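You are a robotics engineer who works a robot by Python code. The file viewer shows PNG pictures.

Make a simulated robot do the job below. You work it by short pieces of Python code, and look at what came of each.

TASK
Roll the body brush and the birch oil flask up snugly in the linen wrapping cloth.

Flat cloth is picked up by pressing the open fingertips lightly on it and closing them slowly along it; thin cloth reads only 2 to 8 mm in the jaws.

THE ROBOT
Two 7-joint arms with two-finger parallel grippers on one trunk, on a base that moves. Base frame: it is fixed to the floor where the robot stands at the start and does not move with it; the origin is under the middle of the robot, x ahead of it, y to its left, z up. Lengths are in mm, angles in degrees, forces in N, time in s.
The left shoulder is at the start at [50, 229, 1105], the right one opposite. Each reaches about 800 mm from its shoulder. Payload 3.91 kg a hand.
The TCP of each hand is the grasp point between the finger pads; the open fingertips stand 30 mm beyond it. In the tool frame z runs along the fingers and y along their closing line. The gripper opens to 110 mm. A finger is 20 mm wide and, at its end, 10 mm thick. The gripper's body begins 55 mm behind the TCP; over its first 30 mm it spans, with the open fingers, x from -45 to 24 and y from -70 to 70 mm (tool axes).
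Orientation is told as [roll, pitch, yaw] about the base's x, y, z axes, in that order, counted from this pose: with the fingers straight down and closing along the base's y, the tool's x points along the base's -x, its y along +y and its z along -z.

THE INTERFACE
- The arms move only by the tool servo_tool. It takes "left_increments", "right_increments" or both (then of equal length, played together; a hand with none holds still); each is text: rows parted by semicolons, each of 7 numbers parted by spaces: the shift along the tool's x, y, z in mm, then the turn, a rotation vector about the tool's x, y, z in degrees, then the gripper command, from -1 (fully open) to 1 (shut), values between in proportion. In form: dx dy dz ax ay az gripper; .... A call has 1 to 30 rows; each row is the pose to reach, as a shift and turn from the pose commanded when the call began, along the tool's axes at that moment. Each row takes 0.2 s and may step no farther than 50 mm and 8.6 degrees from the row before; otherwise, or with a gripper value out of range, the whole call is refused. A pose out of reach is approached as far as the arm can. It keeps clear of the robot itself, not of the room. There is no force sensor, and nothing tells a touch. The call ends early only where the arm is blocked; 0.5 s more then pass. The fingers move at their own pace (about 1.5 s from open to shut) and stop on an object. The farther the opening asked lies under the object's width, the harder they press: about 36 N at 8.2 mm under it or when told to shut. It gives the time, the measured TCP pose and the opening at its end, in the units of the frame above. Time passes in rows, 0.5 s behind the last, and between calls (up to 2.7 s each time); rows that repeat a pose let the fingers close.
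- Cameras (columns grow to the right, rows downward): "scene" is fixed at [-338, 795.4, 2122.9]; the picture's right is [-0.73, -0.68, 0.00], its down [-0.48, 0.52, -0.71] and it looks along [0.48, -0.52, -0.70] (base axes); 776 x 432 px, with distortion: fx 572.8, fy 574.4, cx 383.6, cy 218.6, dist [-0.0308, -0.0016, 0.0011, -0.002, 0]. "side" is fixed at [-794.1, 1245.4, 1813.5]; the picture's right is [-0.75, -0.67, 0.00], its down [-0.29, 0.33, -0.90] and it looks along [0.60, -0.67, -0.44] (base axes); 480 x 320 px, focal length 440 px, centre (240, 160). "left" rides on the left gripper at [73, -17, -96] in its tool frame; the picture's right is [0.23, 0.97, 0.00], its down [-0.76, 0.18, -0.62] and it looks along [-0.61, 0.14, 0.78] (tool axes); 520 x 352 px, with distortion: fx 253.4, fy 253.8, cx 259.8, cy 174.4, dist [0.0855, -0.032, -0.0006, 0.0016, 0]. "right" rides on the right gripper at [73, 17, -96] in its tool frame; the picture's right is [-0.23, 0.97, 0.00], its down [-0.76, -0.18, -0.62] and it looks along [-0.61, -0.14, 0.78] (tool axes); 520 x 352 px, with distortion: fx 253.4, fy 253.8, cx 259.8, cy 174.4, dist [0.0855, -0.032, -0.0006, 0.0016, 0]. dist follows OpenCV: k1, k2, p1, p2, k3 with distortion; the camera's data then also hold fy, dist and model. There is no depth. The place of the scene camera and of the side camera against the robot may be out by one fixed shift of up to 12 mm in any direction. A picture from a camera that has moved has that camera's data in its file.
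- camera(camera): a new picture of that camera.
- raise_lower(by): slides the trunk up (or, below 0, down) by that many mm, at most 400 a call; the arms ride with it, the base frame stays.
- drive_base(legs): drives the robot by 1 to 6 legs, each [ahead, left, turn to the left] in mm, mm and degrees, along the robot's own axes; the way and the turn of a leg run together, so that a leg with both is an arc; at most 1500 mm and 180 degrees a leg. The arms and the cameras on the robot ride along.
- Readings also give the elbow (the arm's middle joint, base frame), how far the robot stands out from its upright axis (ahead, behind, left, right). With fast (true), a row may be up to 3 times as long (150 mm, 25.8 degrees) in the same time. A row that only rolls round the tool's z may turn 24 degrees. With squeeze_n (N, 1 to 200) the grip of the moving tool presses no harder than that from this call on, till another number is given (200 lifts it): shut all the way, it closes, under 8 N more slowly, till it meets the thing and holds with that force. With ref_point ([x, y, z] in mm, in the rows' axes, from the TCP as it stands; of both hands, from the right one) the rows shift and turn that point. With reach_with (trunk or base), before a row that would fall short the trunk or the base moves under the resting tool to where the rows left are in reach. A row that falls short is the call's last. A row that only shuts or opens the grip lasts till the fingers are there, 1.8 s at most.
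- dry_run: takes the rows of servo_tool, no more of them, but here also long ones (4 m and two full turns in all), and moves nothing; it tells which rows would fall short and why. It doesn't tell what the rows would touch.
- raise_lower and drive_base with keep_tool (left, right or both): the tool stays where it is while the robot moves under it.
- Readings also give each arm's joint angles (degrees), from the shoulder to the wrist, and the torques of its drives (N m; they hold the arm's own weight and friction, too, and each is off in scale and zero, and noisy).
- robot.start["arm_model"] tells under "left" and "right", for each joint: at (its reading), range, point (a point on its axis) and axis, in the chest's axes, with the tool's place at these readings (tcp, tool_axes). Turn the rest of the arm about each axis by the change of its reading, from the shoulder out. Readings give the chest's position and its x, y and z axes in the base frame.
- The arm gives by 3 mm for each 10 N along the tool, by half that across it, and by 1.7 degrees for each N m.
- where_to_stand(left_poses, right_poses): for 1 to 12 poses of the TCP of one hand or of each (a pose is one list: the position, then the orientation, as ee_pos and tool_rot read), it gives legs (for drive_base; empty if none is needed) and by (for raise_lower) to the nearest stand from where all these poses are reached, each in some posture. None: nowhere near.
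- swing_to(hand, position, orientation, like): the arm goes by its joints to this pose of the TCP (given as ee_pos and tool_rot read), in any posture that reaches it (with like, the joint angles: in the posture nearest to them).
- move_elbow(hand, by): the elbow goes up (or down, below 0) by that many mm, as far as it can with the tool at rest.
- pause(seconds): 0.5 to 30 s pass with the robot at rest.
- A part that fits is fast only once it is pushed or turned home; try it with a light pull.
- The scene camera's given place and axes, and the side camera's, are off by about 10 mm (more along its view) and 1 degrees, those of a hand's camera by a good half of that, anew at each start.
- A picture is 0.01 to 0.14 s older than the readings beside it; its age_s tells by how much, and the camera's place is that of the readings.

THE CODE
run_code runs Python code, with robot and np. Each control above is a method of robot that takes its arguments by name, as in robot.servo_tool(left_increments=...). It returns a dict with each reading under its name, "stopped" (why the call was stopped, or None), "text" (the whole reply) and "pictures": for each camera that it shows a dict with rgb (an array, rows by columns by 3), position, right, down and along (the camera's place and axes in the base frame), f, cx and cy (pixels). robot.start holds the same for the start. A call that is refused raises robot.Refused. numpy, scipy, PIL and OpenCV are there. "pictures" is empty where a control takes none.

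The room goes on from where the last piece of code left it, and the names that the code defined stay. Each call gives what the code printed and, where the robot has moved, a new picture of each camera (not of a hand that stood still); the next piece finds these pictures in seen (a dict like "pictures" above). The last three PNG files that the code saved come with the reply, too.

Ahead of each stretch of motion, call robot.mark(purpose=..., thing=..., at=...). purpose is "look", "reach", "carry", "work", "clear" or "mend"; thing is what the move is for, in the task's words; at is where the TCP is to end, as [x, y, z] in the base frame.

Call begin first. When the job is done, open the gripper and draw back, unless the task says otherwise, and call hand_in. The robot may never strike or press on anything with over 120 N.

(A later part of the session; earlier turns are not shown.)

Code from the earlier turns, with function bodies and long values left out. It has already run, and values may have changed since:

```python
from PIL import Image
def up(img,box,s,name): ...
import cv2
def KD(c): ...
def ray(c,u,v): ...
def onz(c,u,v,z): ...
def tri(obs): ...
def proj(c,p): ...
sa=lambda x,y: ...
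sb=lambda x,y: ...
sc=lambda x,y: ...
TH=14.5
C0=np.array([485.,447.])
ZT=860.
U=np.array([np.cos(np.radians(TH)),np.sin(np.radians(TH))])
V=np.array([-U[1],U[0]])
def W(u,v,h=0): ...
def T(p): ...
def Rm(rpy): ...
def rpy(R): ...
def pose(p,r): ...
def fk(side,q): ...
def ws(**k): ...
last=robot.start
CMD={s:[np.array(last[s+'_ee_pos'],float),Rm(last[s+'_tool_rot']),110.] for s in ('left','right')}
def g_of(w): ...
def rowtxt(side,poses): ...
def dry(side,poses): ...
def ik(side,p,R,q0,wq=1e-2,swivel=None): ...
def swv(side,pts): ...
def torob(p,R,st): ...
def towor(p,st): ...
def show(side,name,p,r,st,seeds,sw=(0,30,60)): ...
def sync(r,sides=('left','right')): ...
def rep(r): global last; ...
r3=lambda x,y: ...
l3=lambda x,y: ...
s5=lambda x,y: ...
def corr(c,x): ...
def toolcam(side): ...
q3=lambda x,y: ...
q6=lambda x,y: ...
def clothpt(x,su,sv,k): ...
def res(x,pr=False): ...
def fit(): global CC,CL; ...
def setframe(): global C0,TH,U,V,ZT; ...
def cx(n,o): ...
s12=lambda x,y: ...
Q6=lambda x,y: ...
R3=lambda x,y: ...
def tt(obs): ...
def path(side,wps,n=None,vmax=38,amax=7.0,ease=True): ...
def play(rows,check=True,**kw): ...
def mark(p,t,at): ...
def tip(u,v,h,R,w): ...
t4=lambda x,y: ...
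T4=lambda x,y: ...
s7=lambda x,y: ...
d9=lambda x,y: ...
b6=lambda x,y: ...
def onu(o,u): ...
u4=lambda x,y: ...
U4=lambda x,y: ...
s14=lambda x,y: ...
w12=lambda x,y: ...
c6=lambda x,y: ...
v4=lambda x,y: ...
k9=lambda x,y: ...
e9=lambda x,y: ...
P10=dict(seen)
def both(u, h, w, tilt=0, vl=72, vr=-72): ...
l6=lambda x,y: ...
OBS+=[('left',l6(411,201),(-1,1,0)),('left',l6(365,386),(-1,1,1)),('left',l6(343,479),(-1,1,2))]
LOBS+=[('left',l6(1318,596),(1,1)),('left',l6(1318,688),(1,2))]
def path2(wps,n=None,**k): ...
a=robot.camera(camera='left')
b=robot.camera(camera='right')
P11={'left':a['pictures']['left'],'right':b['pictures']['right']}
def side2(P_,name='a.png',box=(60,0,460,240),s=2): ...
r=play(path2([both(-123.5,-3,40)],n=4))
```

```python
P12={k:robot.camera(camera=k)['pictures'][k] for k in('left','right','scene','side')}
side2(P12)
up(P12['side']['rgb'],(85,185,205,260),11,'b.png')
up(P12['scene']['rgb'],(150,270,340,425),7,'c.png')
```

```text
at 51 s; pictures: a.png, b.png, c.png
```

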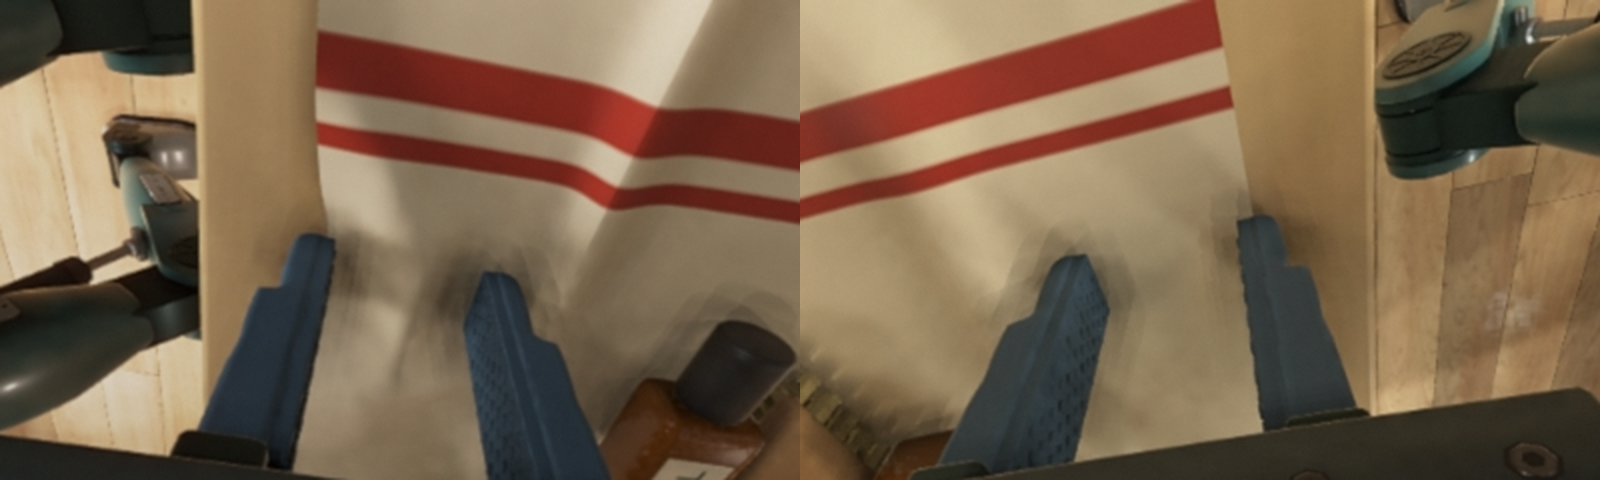

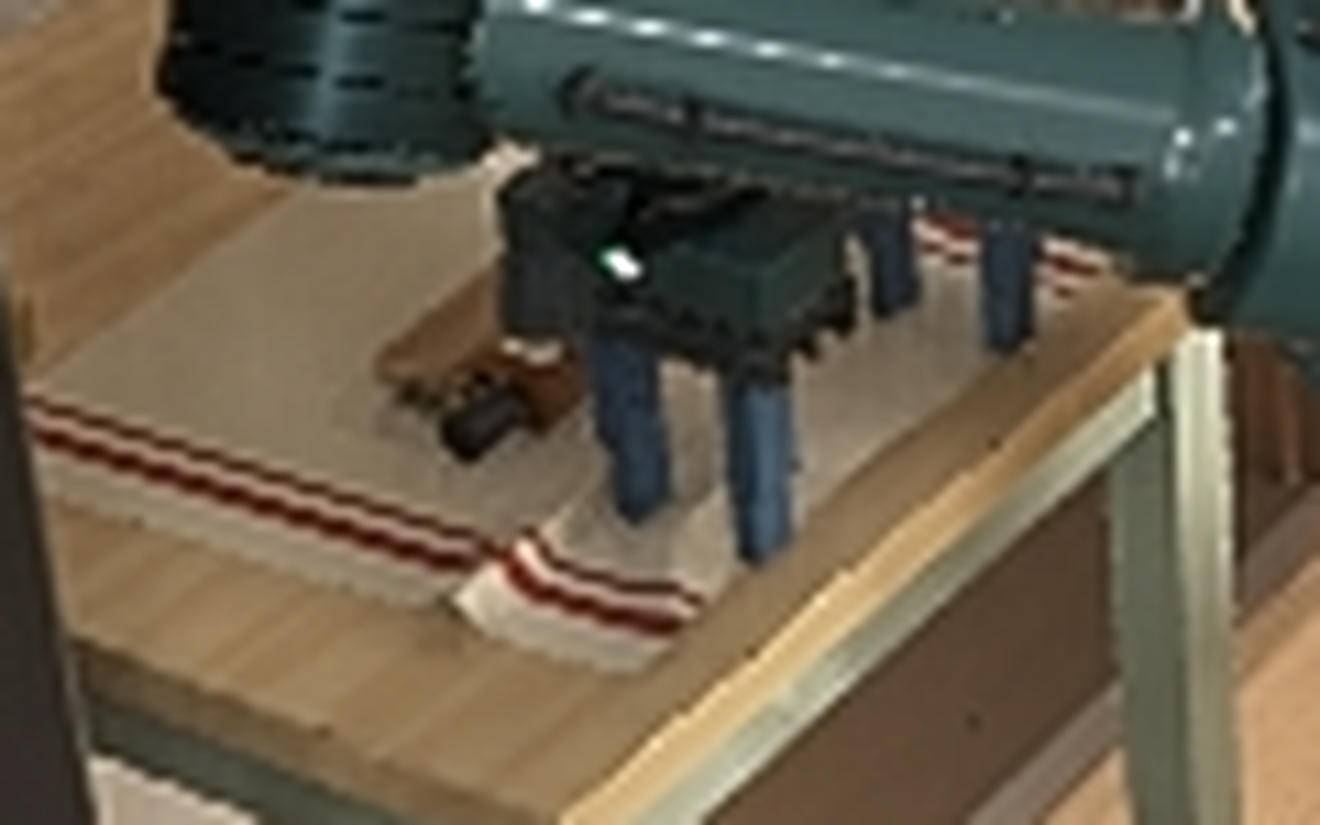

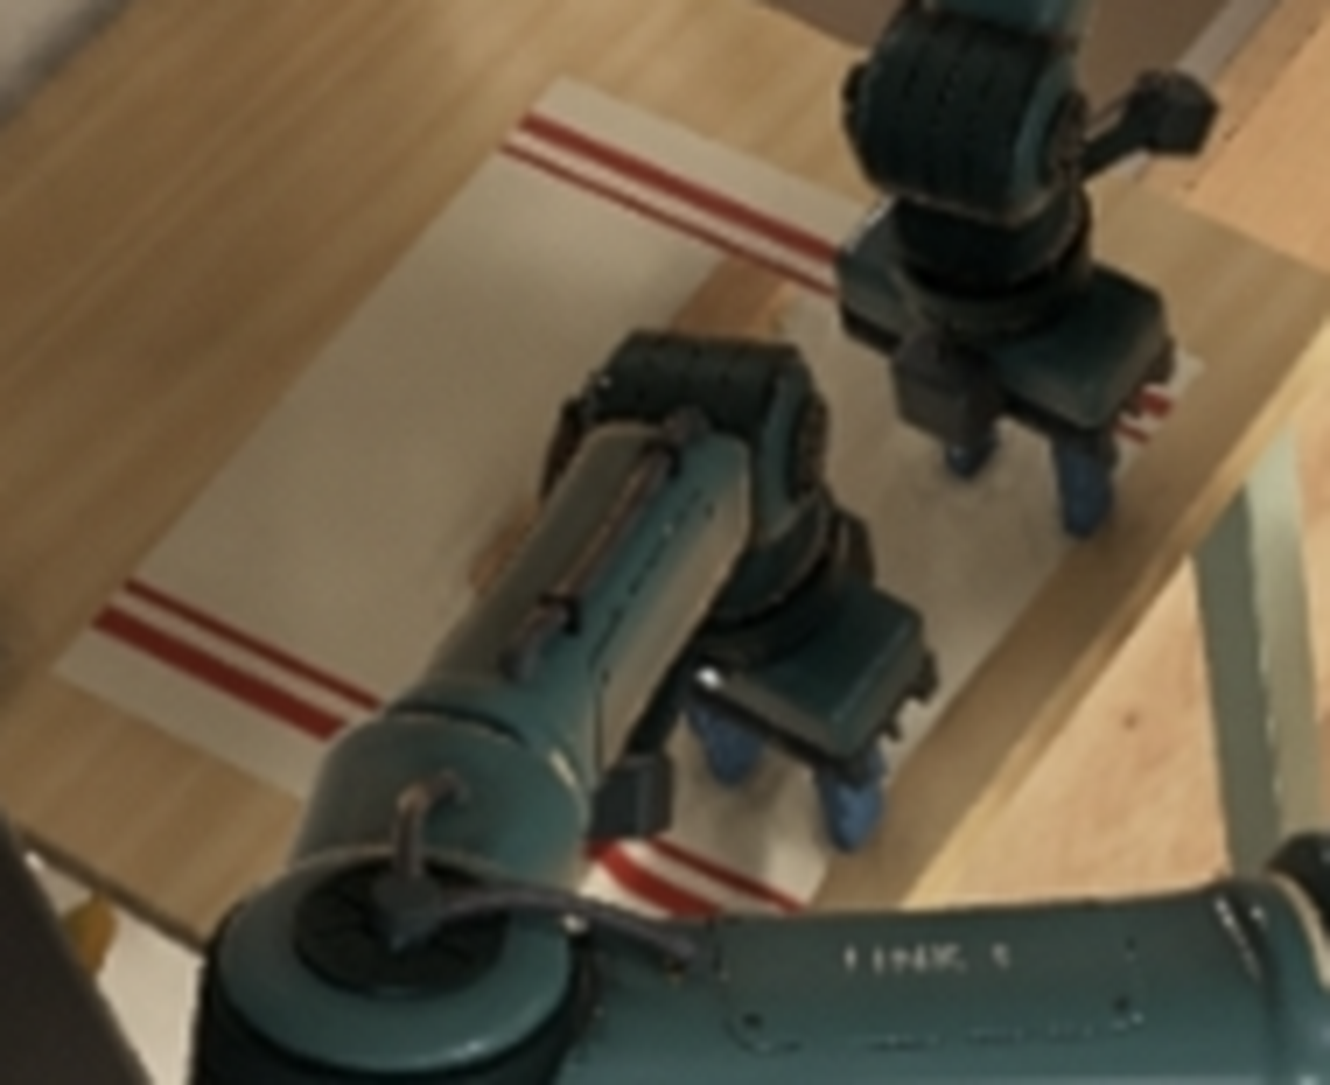

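```python
HC=3.2  # fingertip height at contact with the cloth
def rows2(lst): return {s:[x[s] for x in lst] for s in('left','right')}
lst=[both(-123.5,HC-2.4,40)]
for w in np.linspace(36,4,9): lst.append(both(-103.5-w/2,HC-2.2,w))
lst+=[both(-105.5,HC-2.0,0)]
r=play(rows2(lst))
P13={k:robot.camera(camera=k)['pictures'][k] for k in('left','right','side')}
side2(P13); up(P13['side']['rgb'],(85,185,205,260),11,'b.png')
```

```text
t 54.8 stopped None base [52.2, 211.9, 22.9] out [451.0, 295.0, 456.0, 351.0] chest [51.3, 211.8, 1105.1]
  left [361.2, 487.8, 881.1] [0.3, 0.1, -75.5] w 1.8 uvh [-105.    71.    33.5] elbow [-232.  309.  357.] q [113.9, 33.5, -124.6, 116.0, 99.8, -63.3, -24.3]
  right [395.4, 350.0, 881.3] [0.0, -0.2, 104.3] w 1.7 uvh [-106.1  -71.    33.7] elbow [ -86. -356.  325.] q [104.1, 15.0, -110.8, 108.3, 98.2, -69.5, 8.1]
  dev left [ 0.7 -0.8  2.3]
  dev right [-0.8  0.9  2.5]
at 55 s; pictures: scene, right, left, side, a.png, b.png
```

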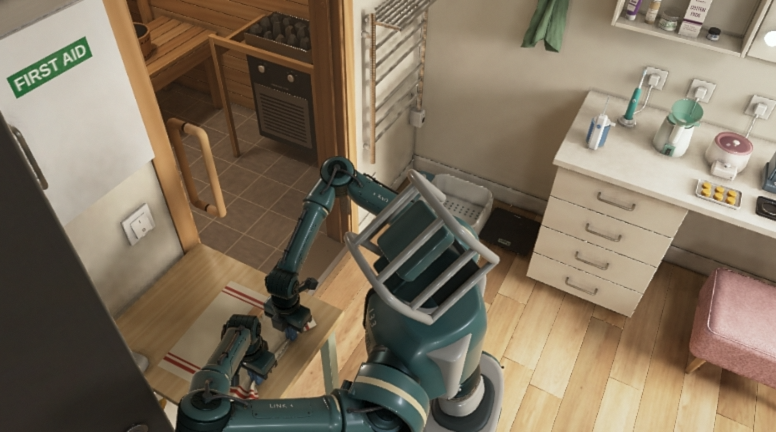

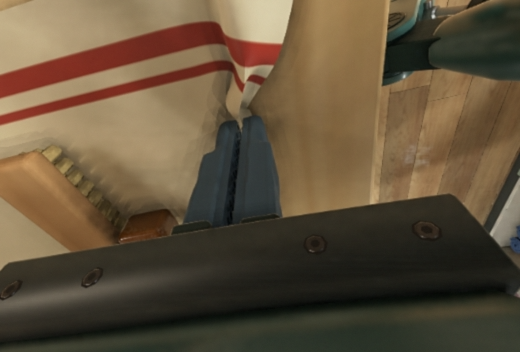

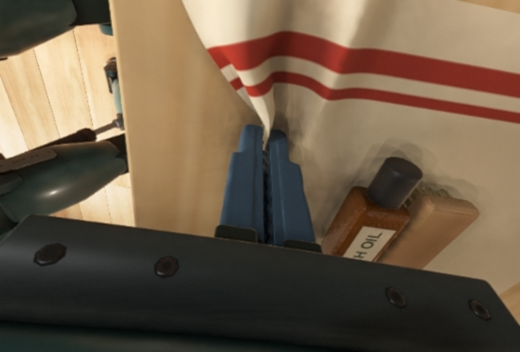

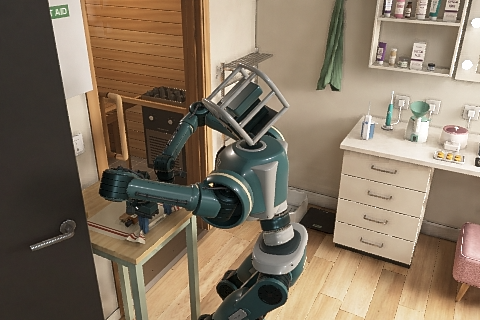

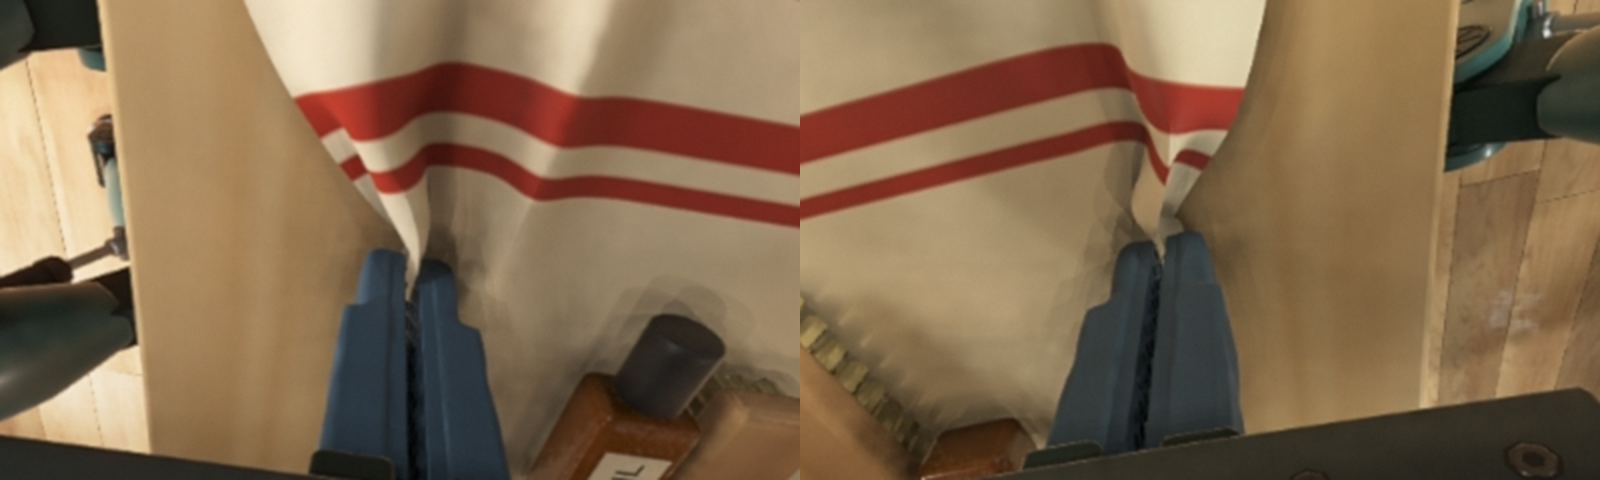

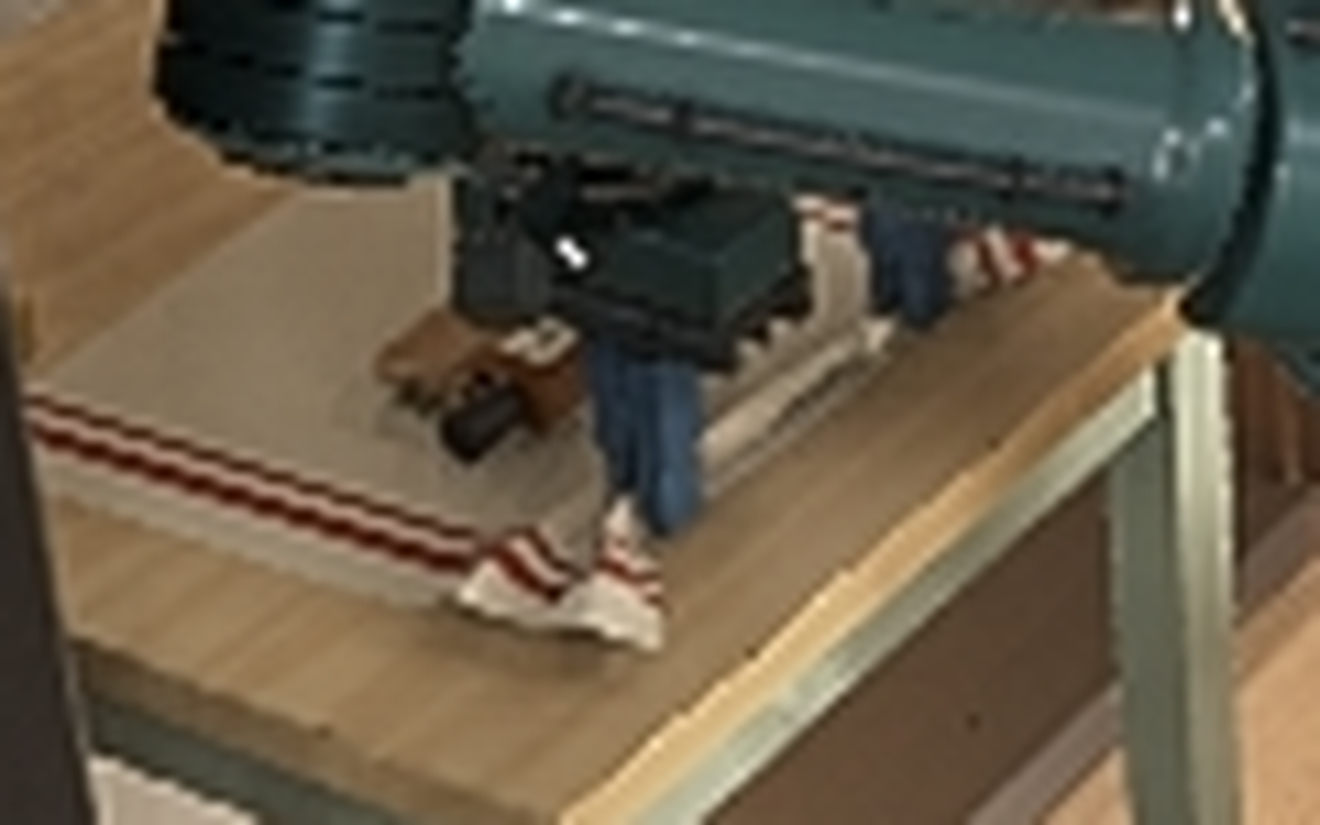

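```python
mark('work','linen wrapping cloth',both(-35,64,0)['left'][0])
r=play(path2([both(-101,16,0),both(-86,43,0,3),both(-62,60,0,8),both(-36,64,0,13)],n=9))
P14={k:robot.camera(camera=k)['pictures'][k] for k in('left','right','side')}
side2(P14); up(P14['side']['rgb'],(85,175,205,260),11,'b.png')
```

```text
t 57.2 stopped None base [52.2, 211.9, 22.9] out [563.0, 295.0, 411.0, 355.0] chest [52.5, 211.5, 1104.0]
  left [432.8, 506.9, 941.2] [-13.0, 0.3, -75.6] w 1.8 uvh [-30.9  71.7  93.6] elbow [-205.  265.  354.] q [111.8, 23.9, -118.1, 86.1, 121.1, -83.2, -46.3]
  right [468.7, 366.7, 941.4] [13.1, 0.3, 104.3] w 1.7 uvh [-31.  -73.   93.8] elbow [ -87. -354.  318.] q [103.1, 14.8, -104.1, 83.4, 116.6, -84.8, -16.9]
  dev left [-1.5 -0.7  0.4]
  dev right [-1.4 -1.4  0.6]
at 58 s; pictures: scene, right, left, side, a.png, b.png
```

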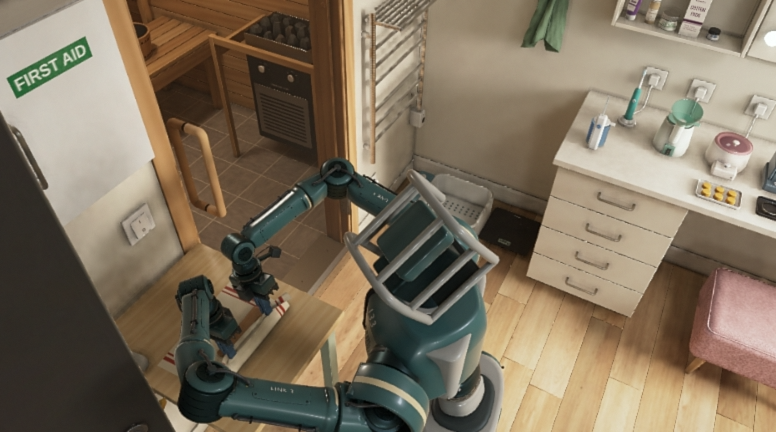

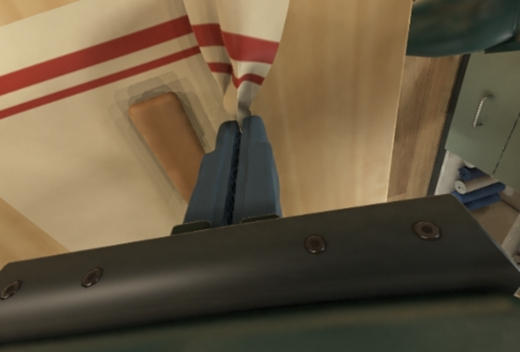

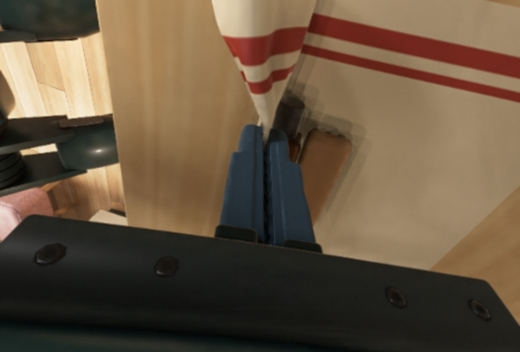

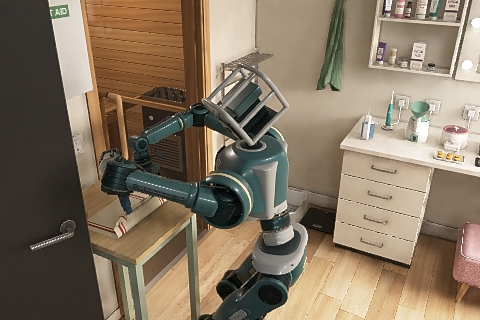

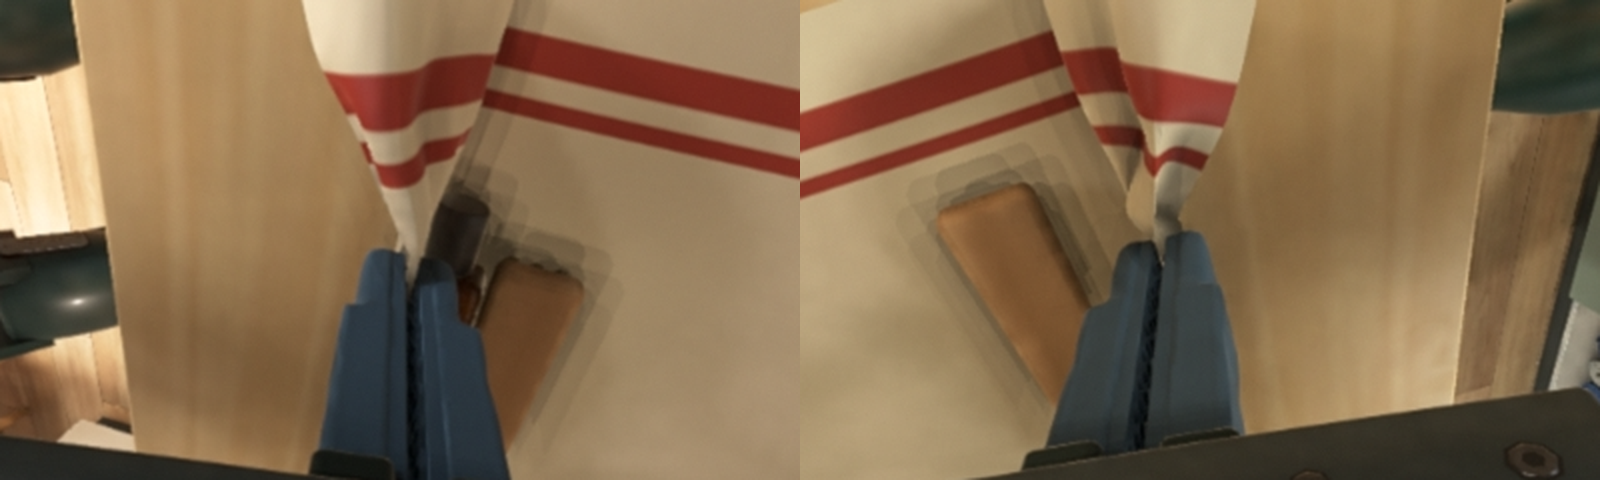

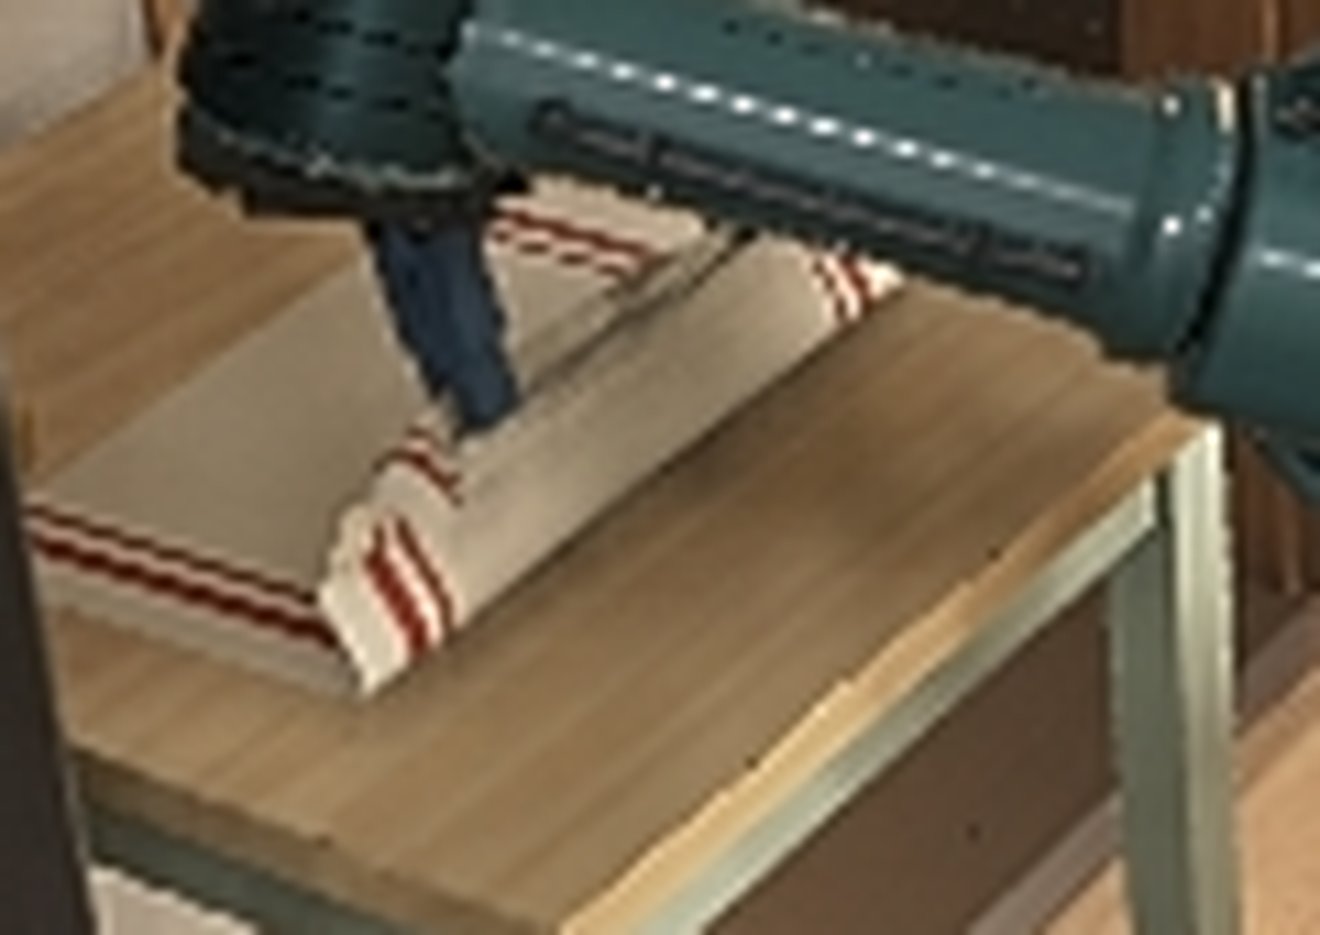

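```python
mark('work','linen wrapping cloth',both(7,38,0,28)['left'][0])
r=play(path2([both(-15,61,0,19),both(0,49,0,25),both(7,38,0,28)],n=7))
def look(box=(85,175,205,260)):
    Q={k:robot.camera(camera=k)['pictures'][k] for k in('left','right','side','scene')}
    side2(Q); up(Q['side']['rgb'],box,11,'b.png'); up(Q['scene']['rgb'],(150,270,340,425),7,'c.png'); return Q
P15=look()
```

```text
t 59.7 stopped None base [52.2, 211.9, 22.9] out [663.0, 295.0, 333.0, 311.0] chest [52.3, 211.5, 1104.0]
  left [483.0, 519.0, 913.7] [-28.0, 0.1, -75.6] w 1.8 uvh [20.7 71.  66.1] elbow [-159.  192.  294.] q [98.8, 8.7, -117.1, 49.7, 126.6, -101.7, -62.7]
  right [517.6, 380.3, 910.7] [27.8, -0.3, 104.2] w 1.7 uvh [ 19.8 -72.   63.1] elbow [ -84. -300.  270.] q [93.1, 5.8, -102.6, 52.5, 122.7, -98.4, -35.4]
  dev left [-0.1 -1.1  1.6]
  dev right [-1.3 -0.3 -1.4]
at 60 s; pictures: scene, right, left, side, a.png, b.png, c.png
```

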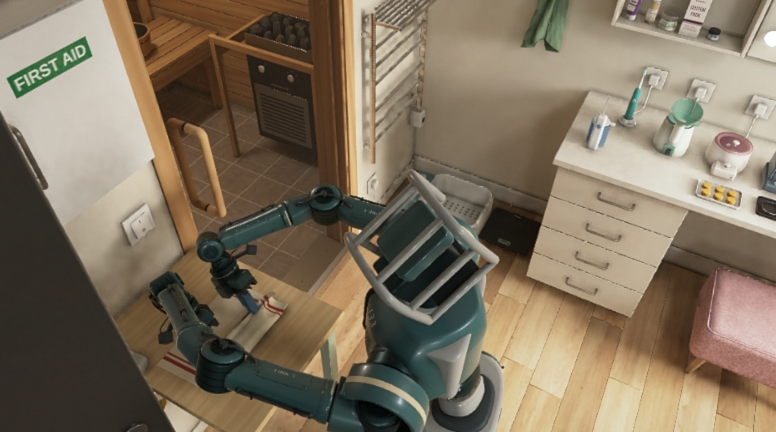

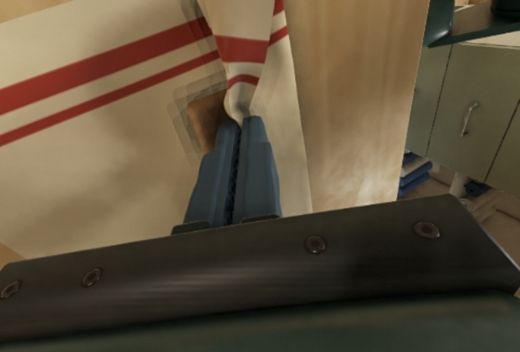

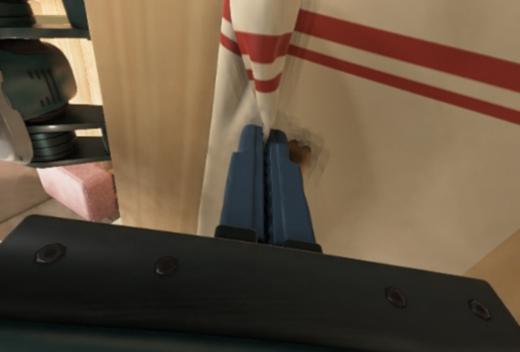

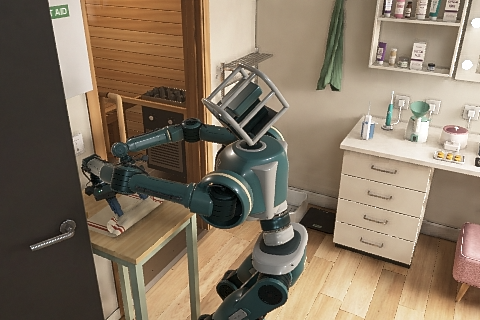

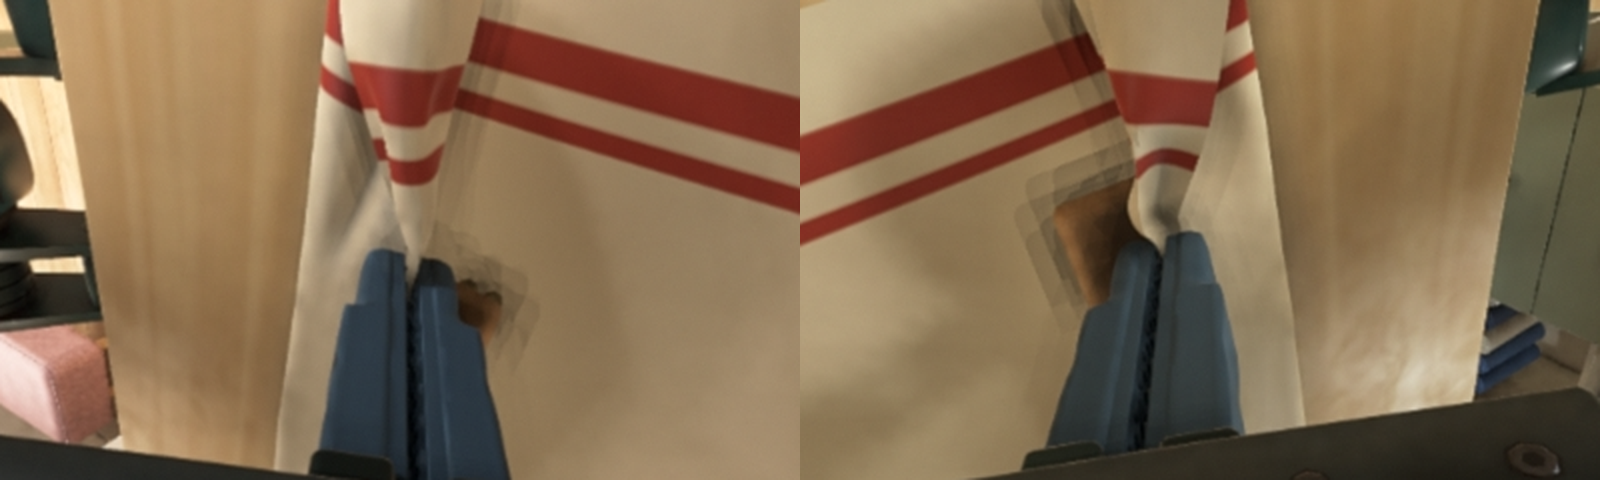

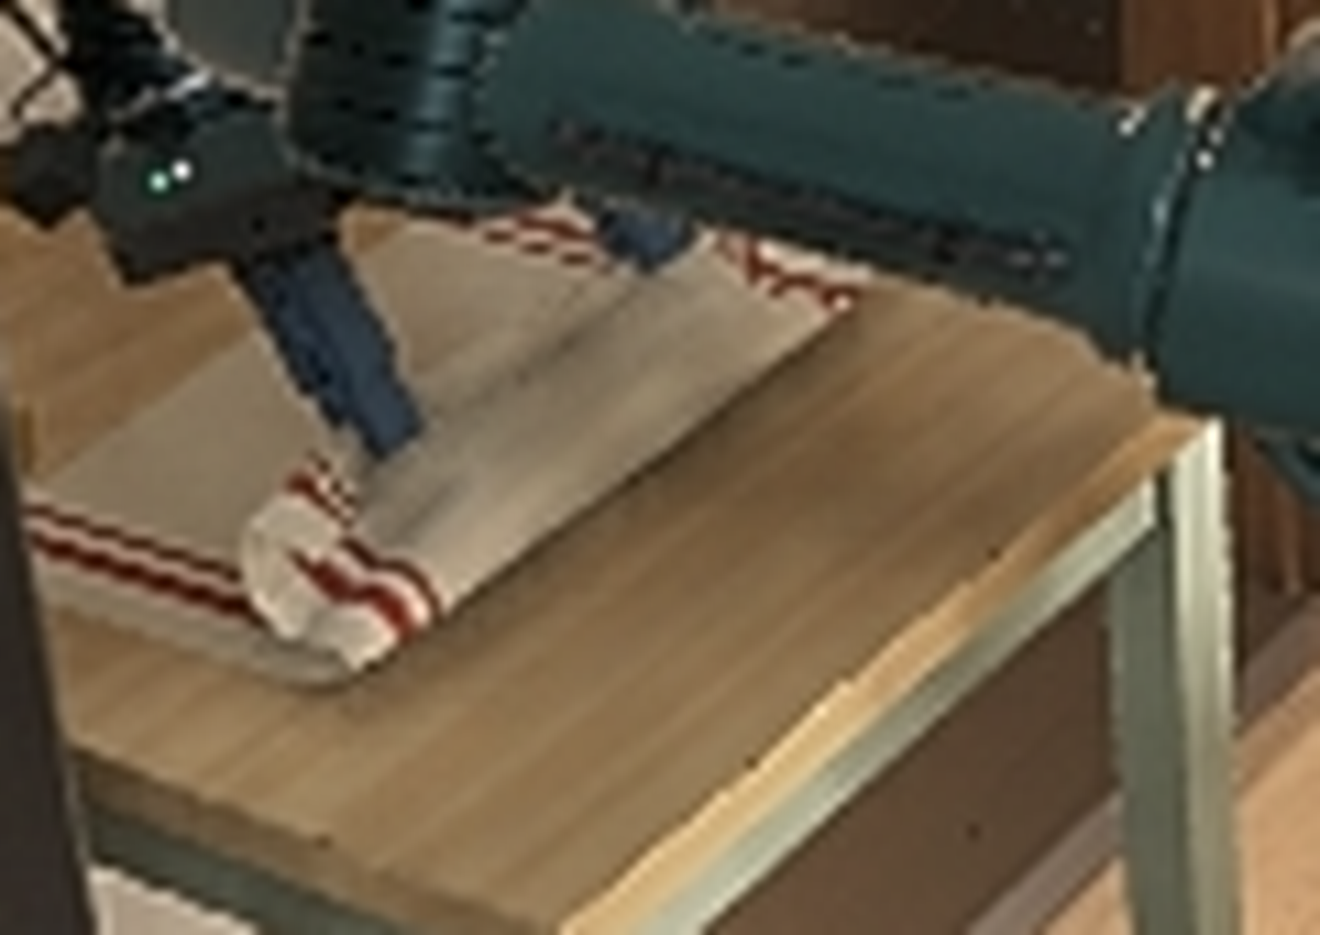

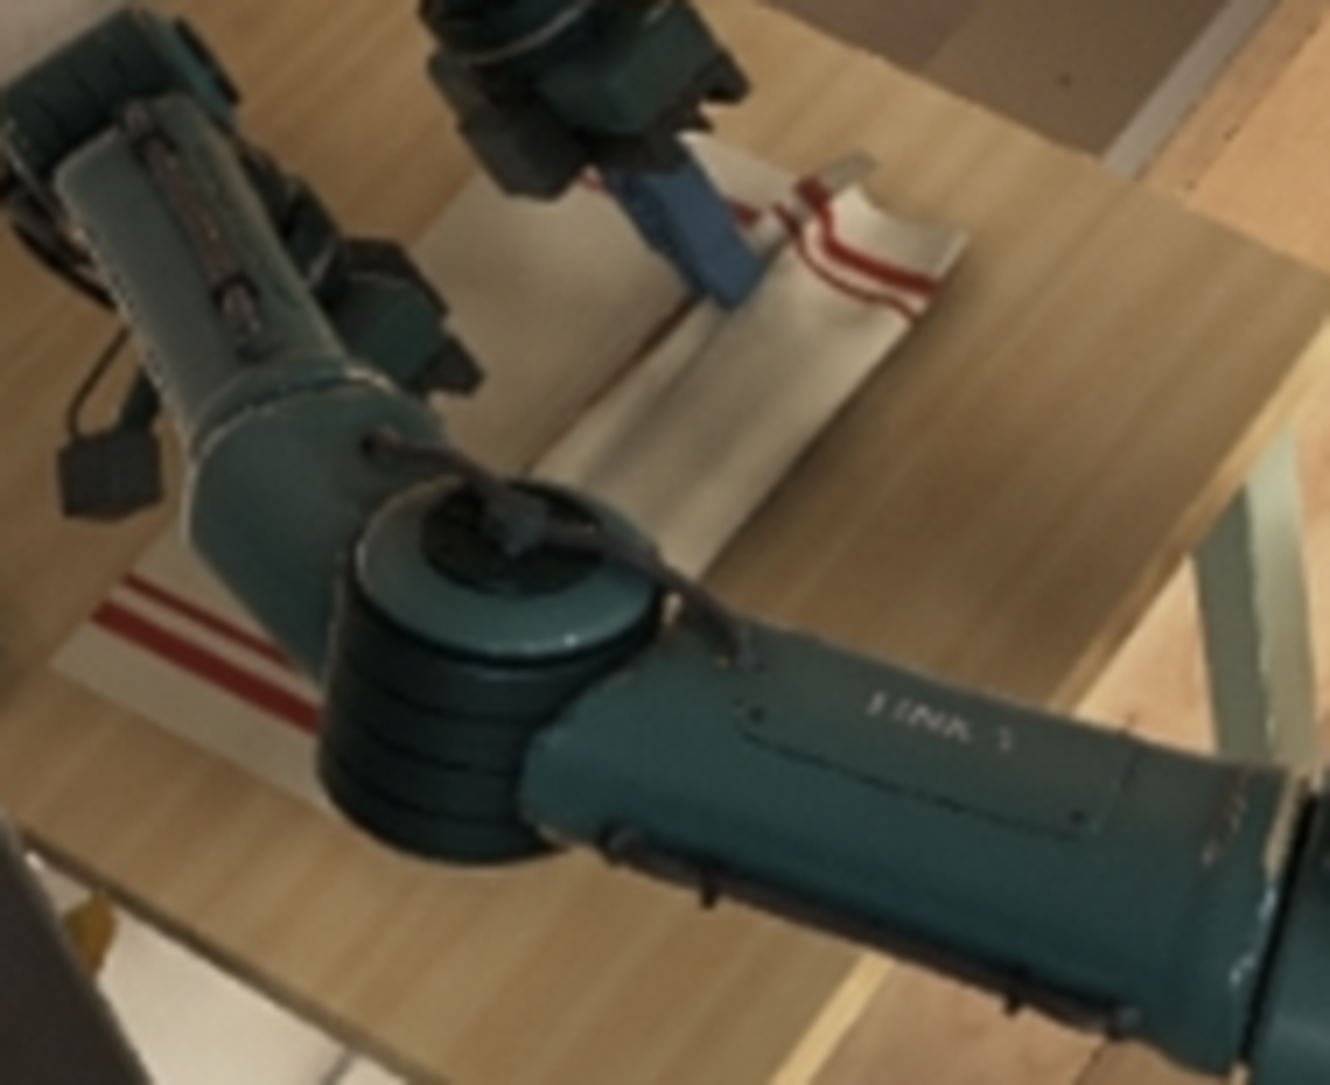

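```python
def trail(ut,ht,w,tilt,sgn=1,**k):
    # pose from the trailing finger's pad tip; sgn = direction of travel along u
    t=np.radians(tilt); return both(ut+sgn*w/2*np.cos(t),ht-sgn*w/2*np.sin(t),w,tilt,**k)
mark('work','linen wrapping cloth',trail(48,18,24,0)['left'][0])
lst=[trail(*x) for x in [(7,37.5,6,26),(9,37,11,23),(12,36,16,20),(16,35,20,17),(21,34,24,14),(27,33,24,11),(33,32,24,8),(39,31,24,5),(44,28,24,3),(47,23,24,1),(48,17,24,0)]]
r=play(rows2(lst))
P16=look()
```

```text
t 63.1 stopped None base [52.2, 211.9, 22.9] out [617.0, 295.0, 376.0, 336.0] chest [50.8, 211.4, 1106.2]
  left [523.1, 527.5, 905.5] [-0.4, -0.3, -75.5] w 24.8 uvh [61.7 69.3 57.9] elbow [-177.  231.  328.] q [104.9, 16.8, -119.0, 69.5, 113.5, -73.2, -53.2]
  right [555.7, 389.4, 893.6] [0.0, 0.1, 104.4] w 24.0 uvh [ 59.  -72.6  46. ] elbow [ -82. -327.  298.] q [98.8, 10.1, -109.4, 69.5, 104.8, -77.0, -25.2]
  dev left [ 2.3 -2.2 10.9]
  dev right [-0.9 -0.8 -1. ]
at 64 s; pictures: scene, right, left, side, a.png, b.png, c.png
```

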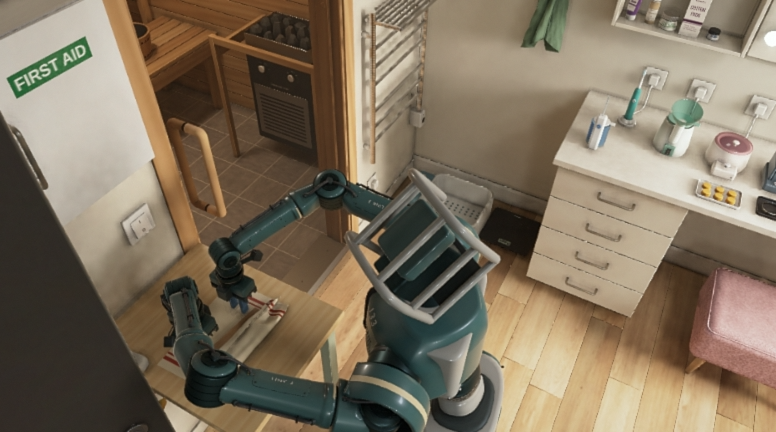

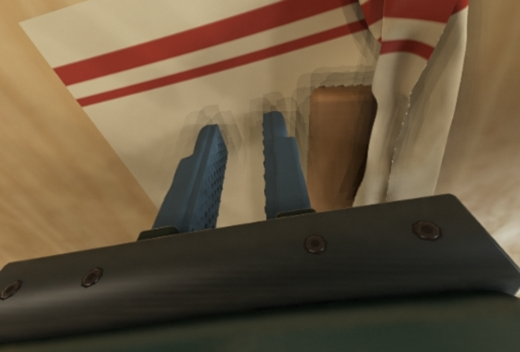

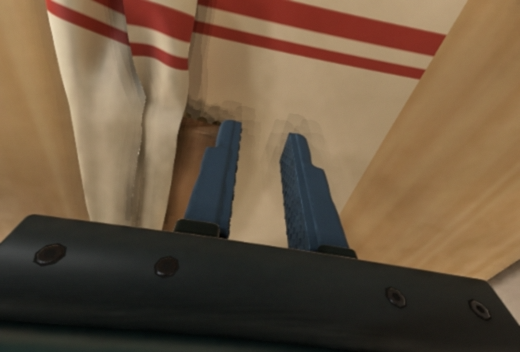

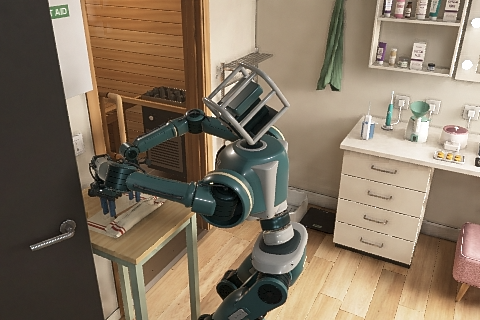

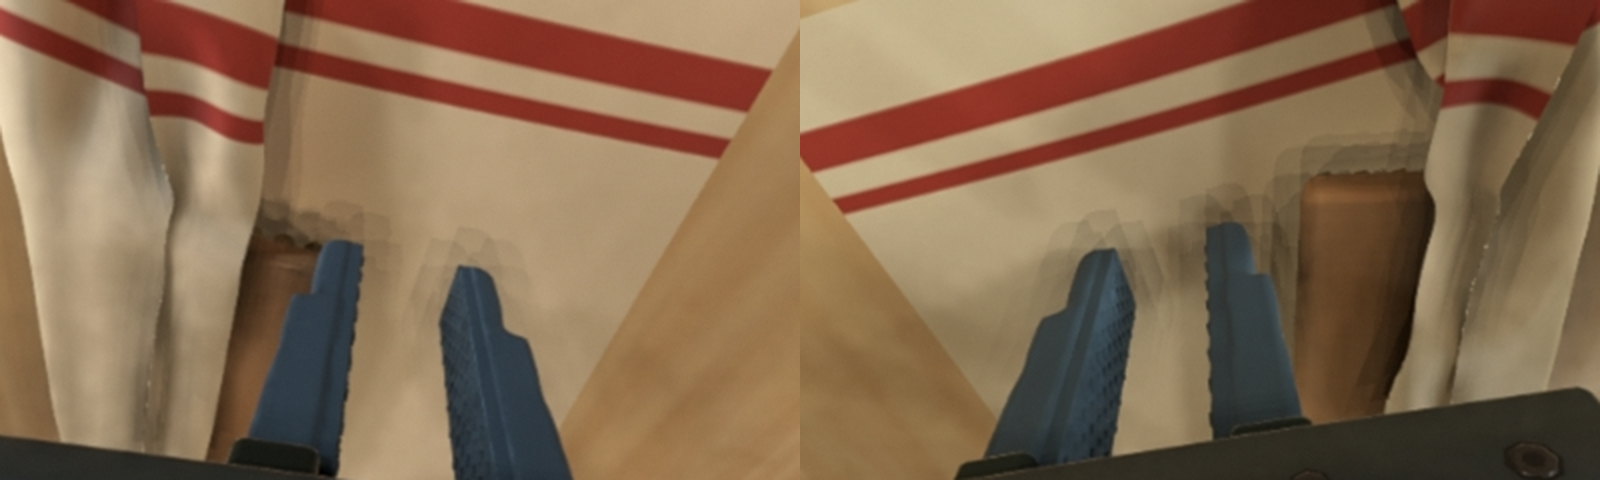

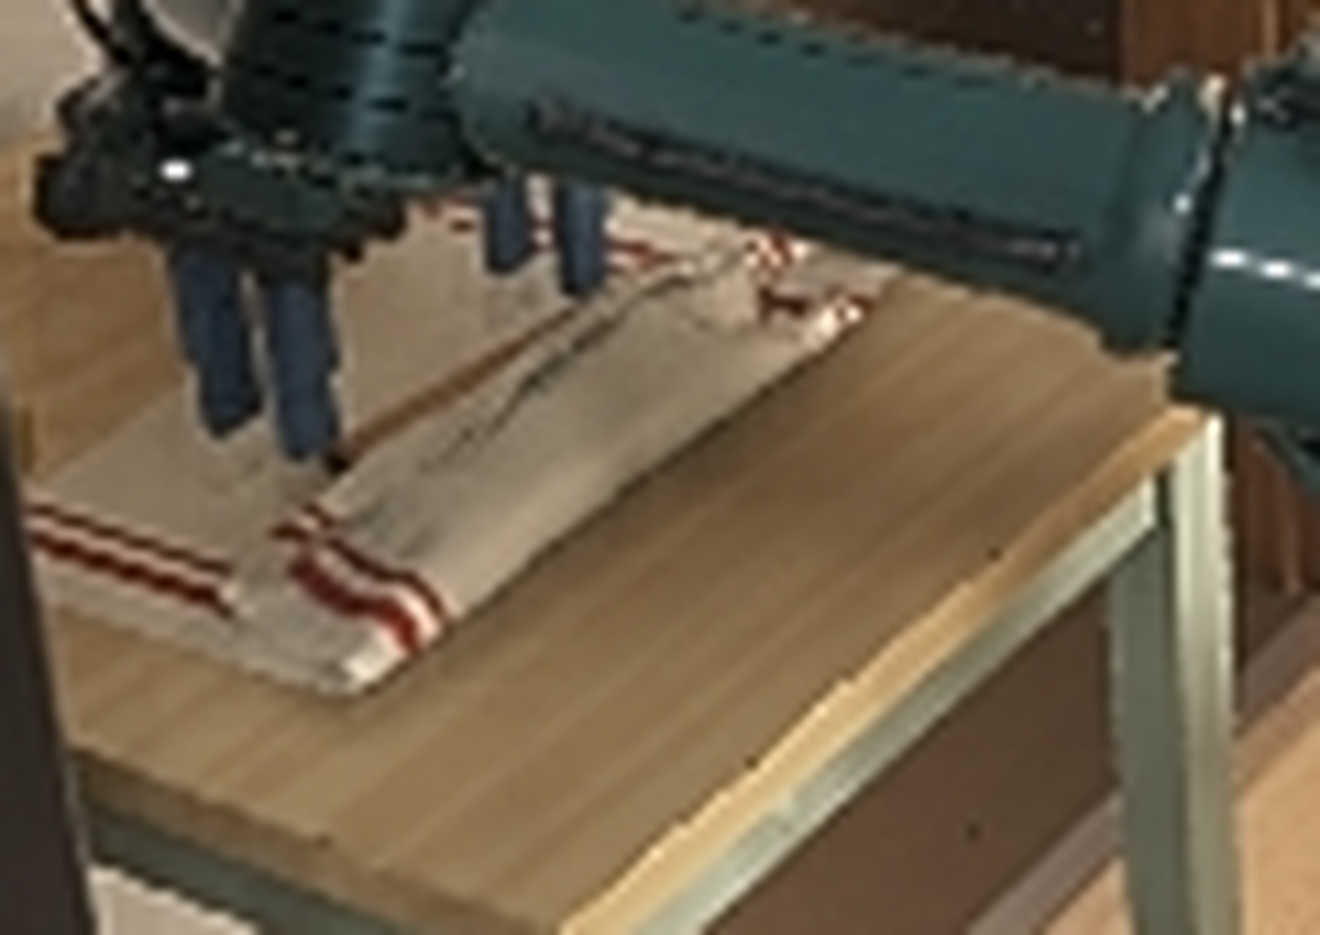

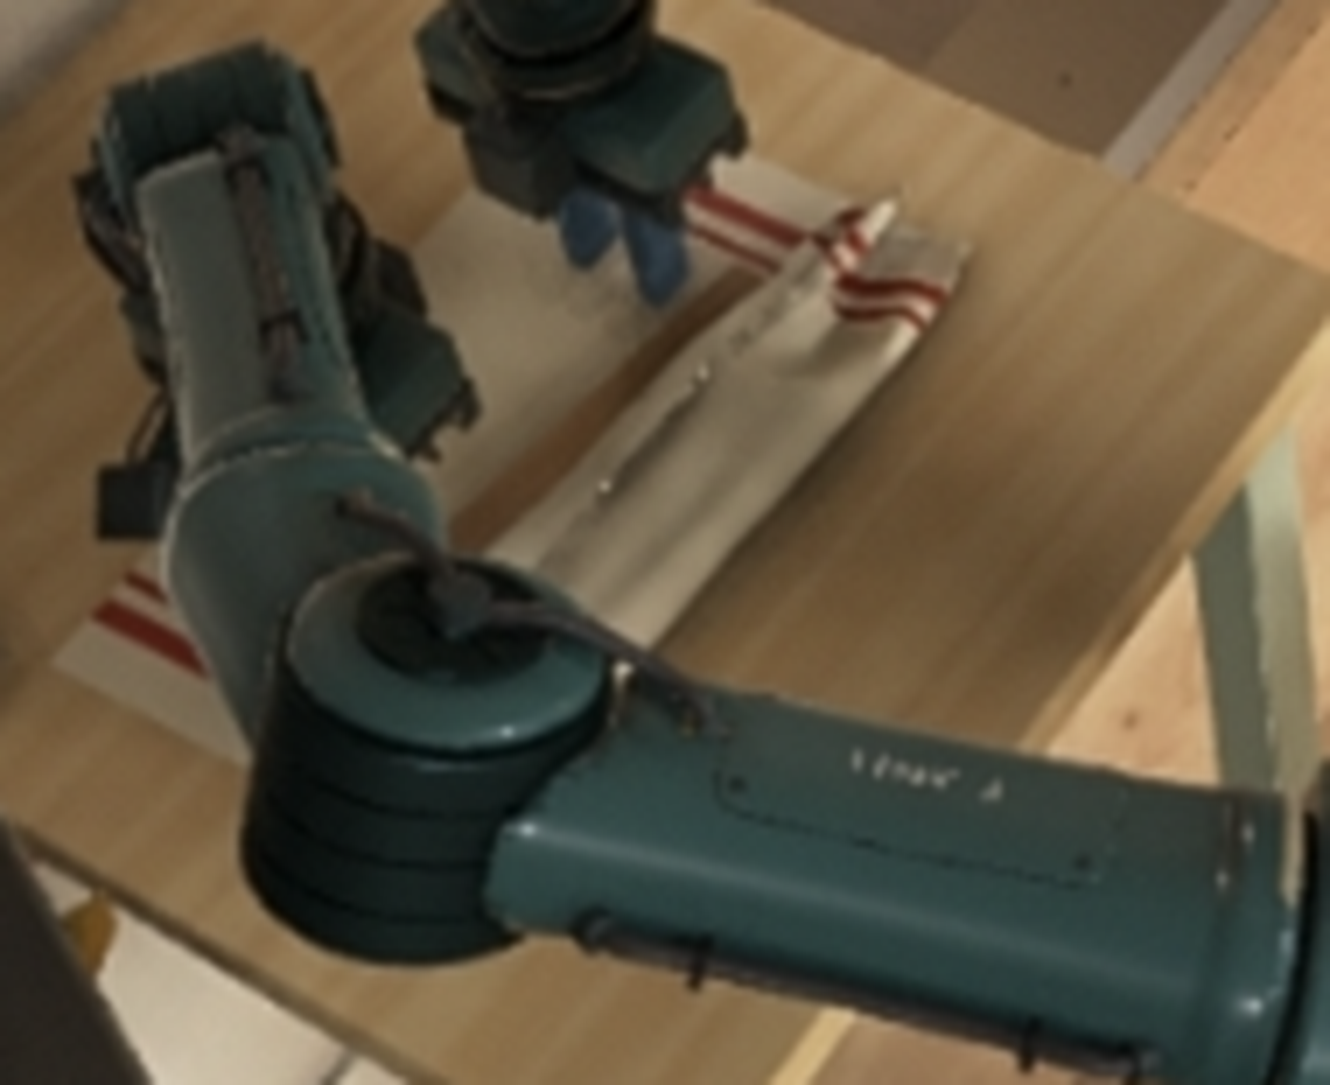

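```python
def cc(Q,k): return corr(Q[k],CC[k])
def ortho(Q,k,h,ur=(-110,170),vr=(-170,170),s=3):
    us=np.arange(ur[0],ur[1],1/s); vs=np.arange(vr[1],vr[0],-1/s)
    UU,VV=np.meshgrid(us[::-1],vs,indexing='ij')
    pts=np.concatenate([C0+UU.reshape(-1,1)*U+VV.reshape(-1,1)*V,np.full((UU.size,1),ZT+h)],1)
    c=cc(Q,k); d=pts-c['position']; x=d@c['right'];y=d@c['down'];z=d@c['along']; x/=z;y/=z
    K,D=KD(c); r2=x*x+y*y; f=1+D[0]*r2+D[1]*r2*r2
    xd=x*f+2*D[2]*x*y+D[3]*(r2+2*x*x); yd=y*f+D[2]*(r2+2*y*y)+2*D[3]*x*y
    mx=np.where((z>0)&(r2<2),K[0,0]*xd+K[0,2],-9).reshape(UU.shape).astype(np.float32); my=(K[1,1]*yd+K[1,2]).reshape(UU.shape).astype(np.float32)
    im=cv2.remap(np.asarray(Q[k]['rgb']).astype(np.uint8),mx,my,cv2.INTER_CUBIC)
    for u in range(int(np.ceil(ur[0]/20))*20,ur[1],20):
        y=int((ur[1]-u)*s); cv2.putText(im,str(u),(2,y+4),0,.4,(0,255,255),1)
        for v in range(int(np.ceil(vr[0]/20))*20,vr[1],20): cv2.circle(im,(int((vr[1]-v)*s),y),1,(0,255,255) if u and v else (255,0,255),-1)
    for v in range(int(np.ceil(vr[0]/20))*20,vr[1],20): cv2.putText(im,str(v),(int((vr[1]-v)*s)-10,12),0,.4,(0,255,255),1)
    return im
def orthos(Q,h,name='a.png',ur=(-90,110)):
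    a=ortho(Q,'left',h,ur,(0,170),4); b=ortho(Q,'right',h,ur,(-170,0),4); Image.fromarray(np.hstack([a,b])).save(name)
orthos(P16,25); Image.fromarray(ortho(P16,'scene',28,(-90,170))).save('b.png')
up(P16['left']['rgb'],(30,0,330,250),5,'c.png')
print(last['left_joint torques'],last['right_joint torques'])
```

```text
[7.45, -1.47, 0.8, -0.79, -0.33, 0.77, 0.03] [13.98, -1.41, 5.14, 0.29, 0.05, 0.07, -0.22]
at 64 s; pictures: a.png, b.png, c.png
```

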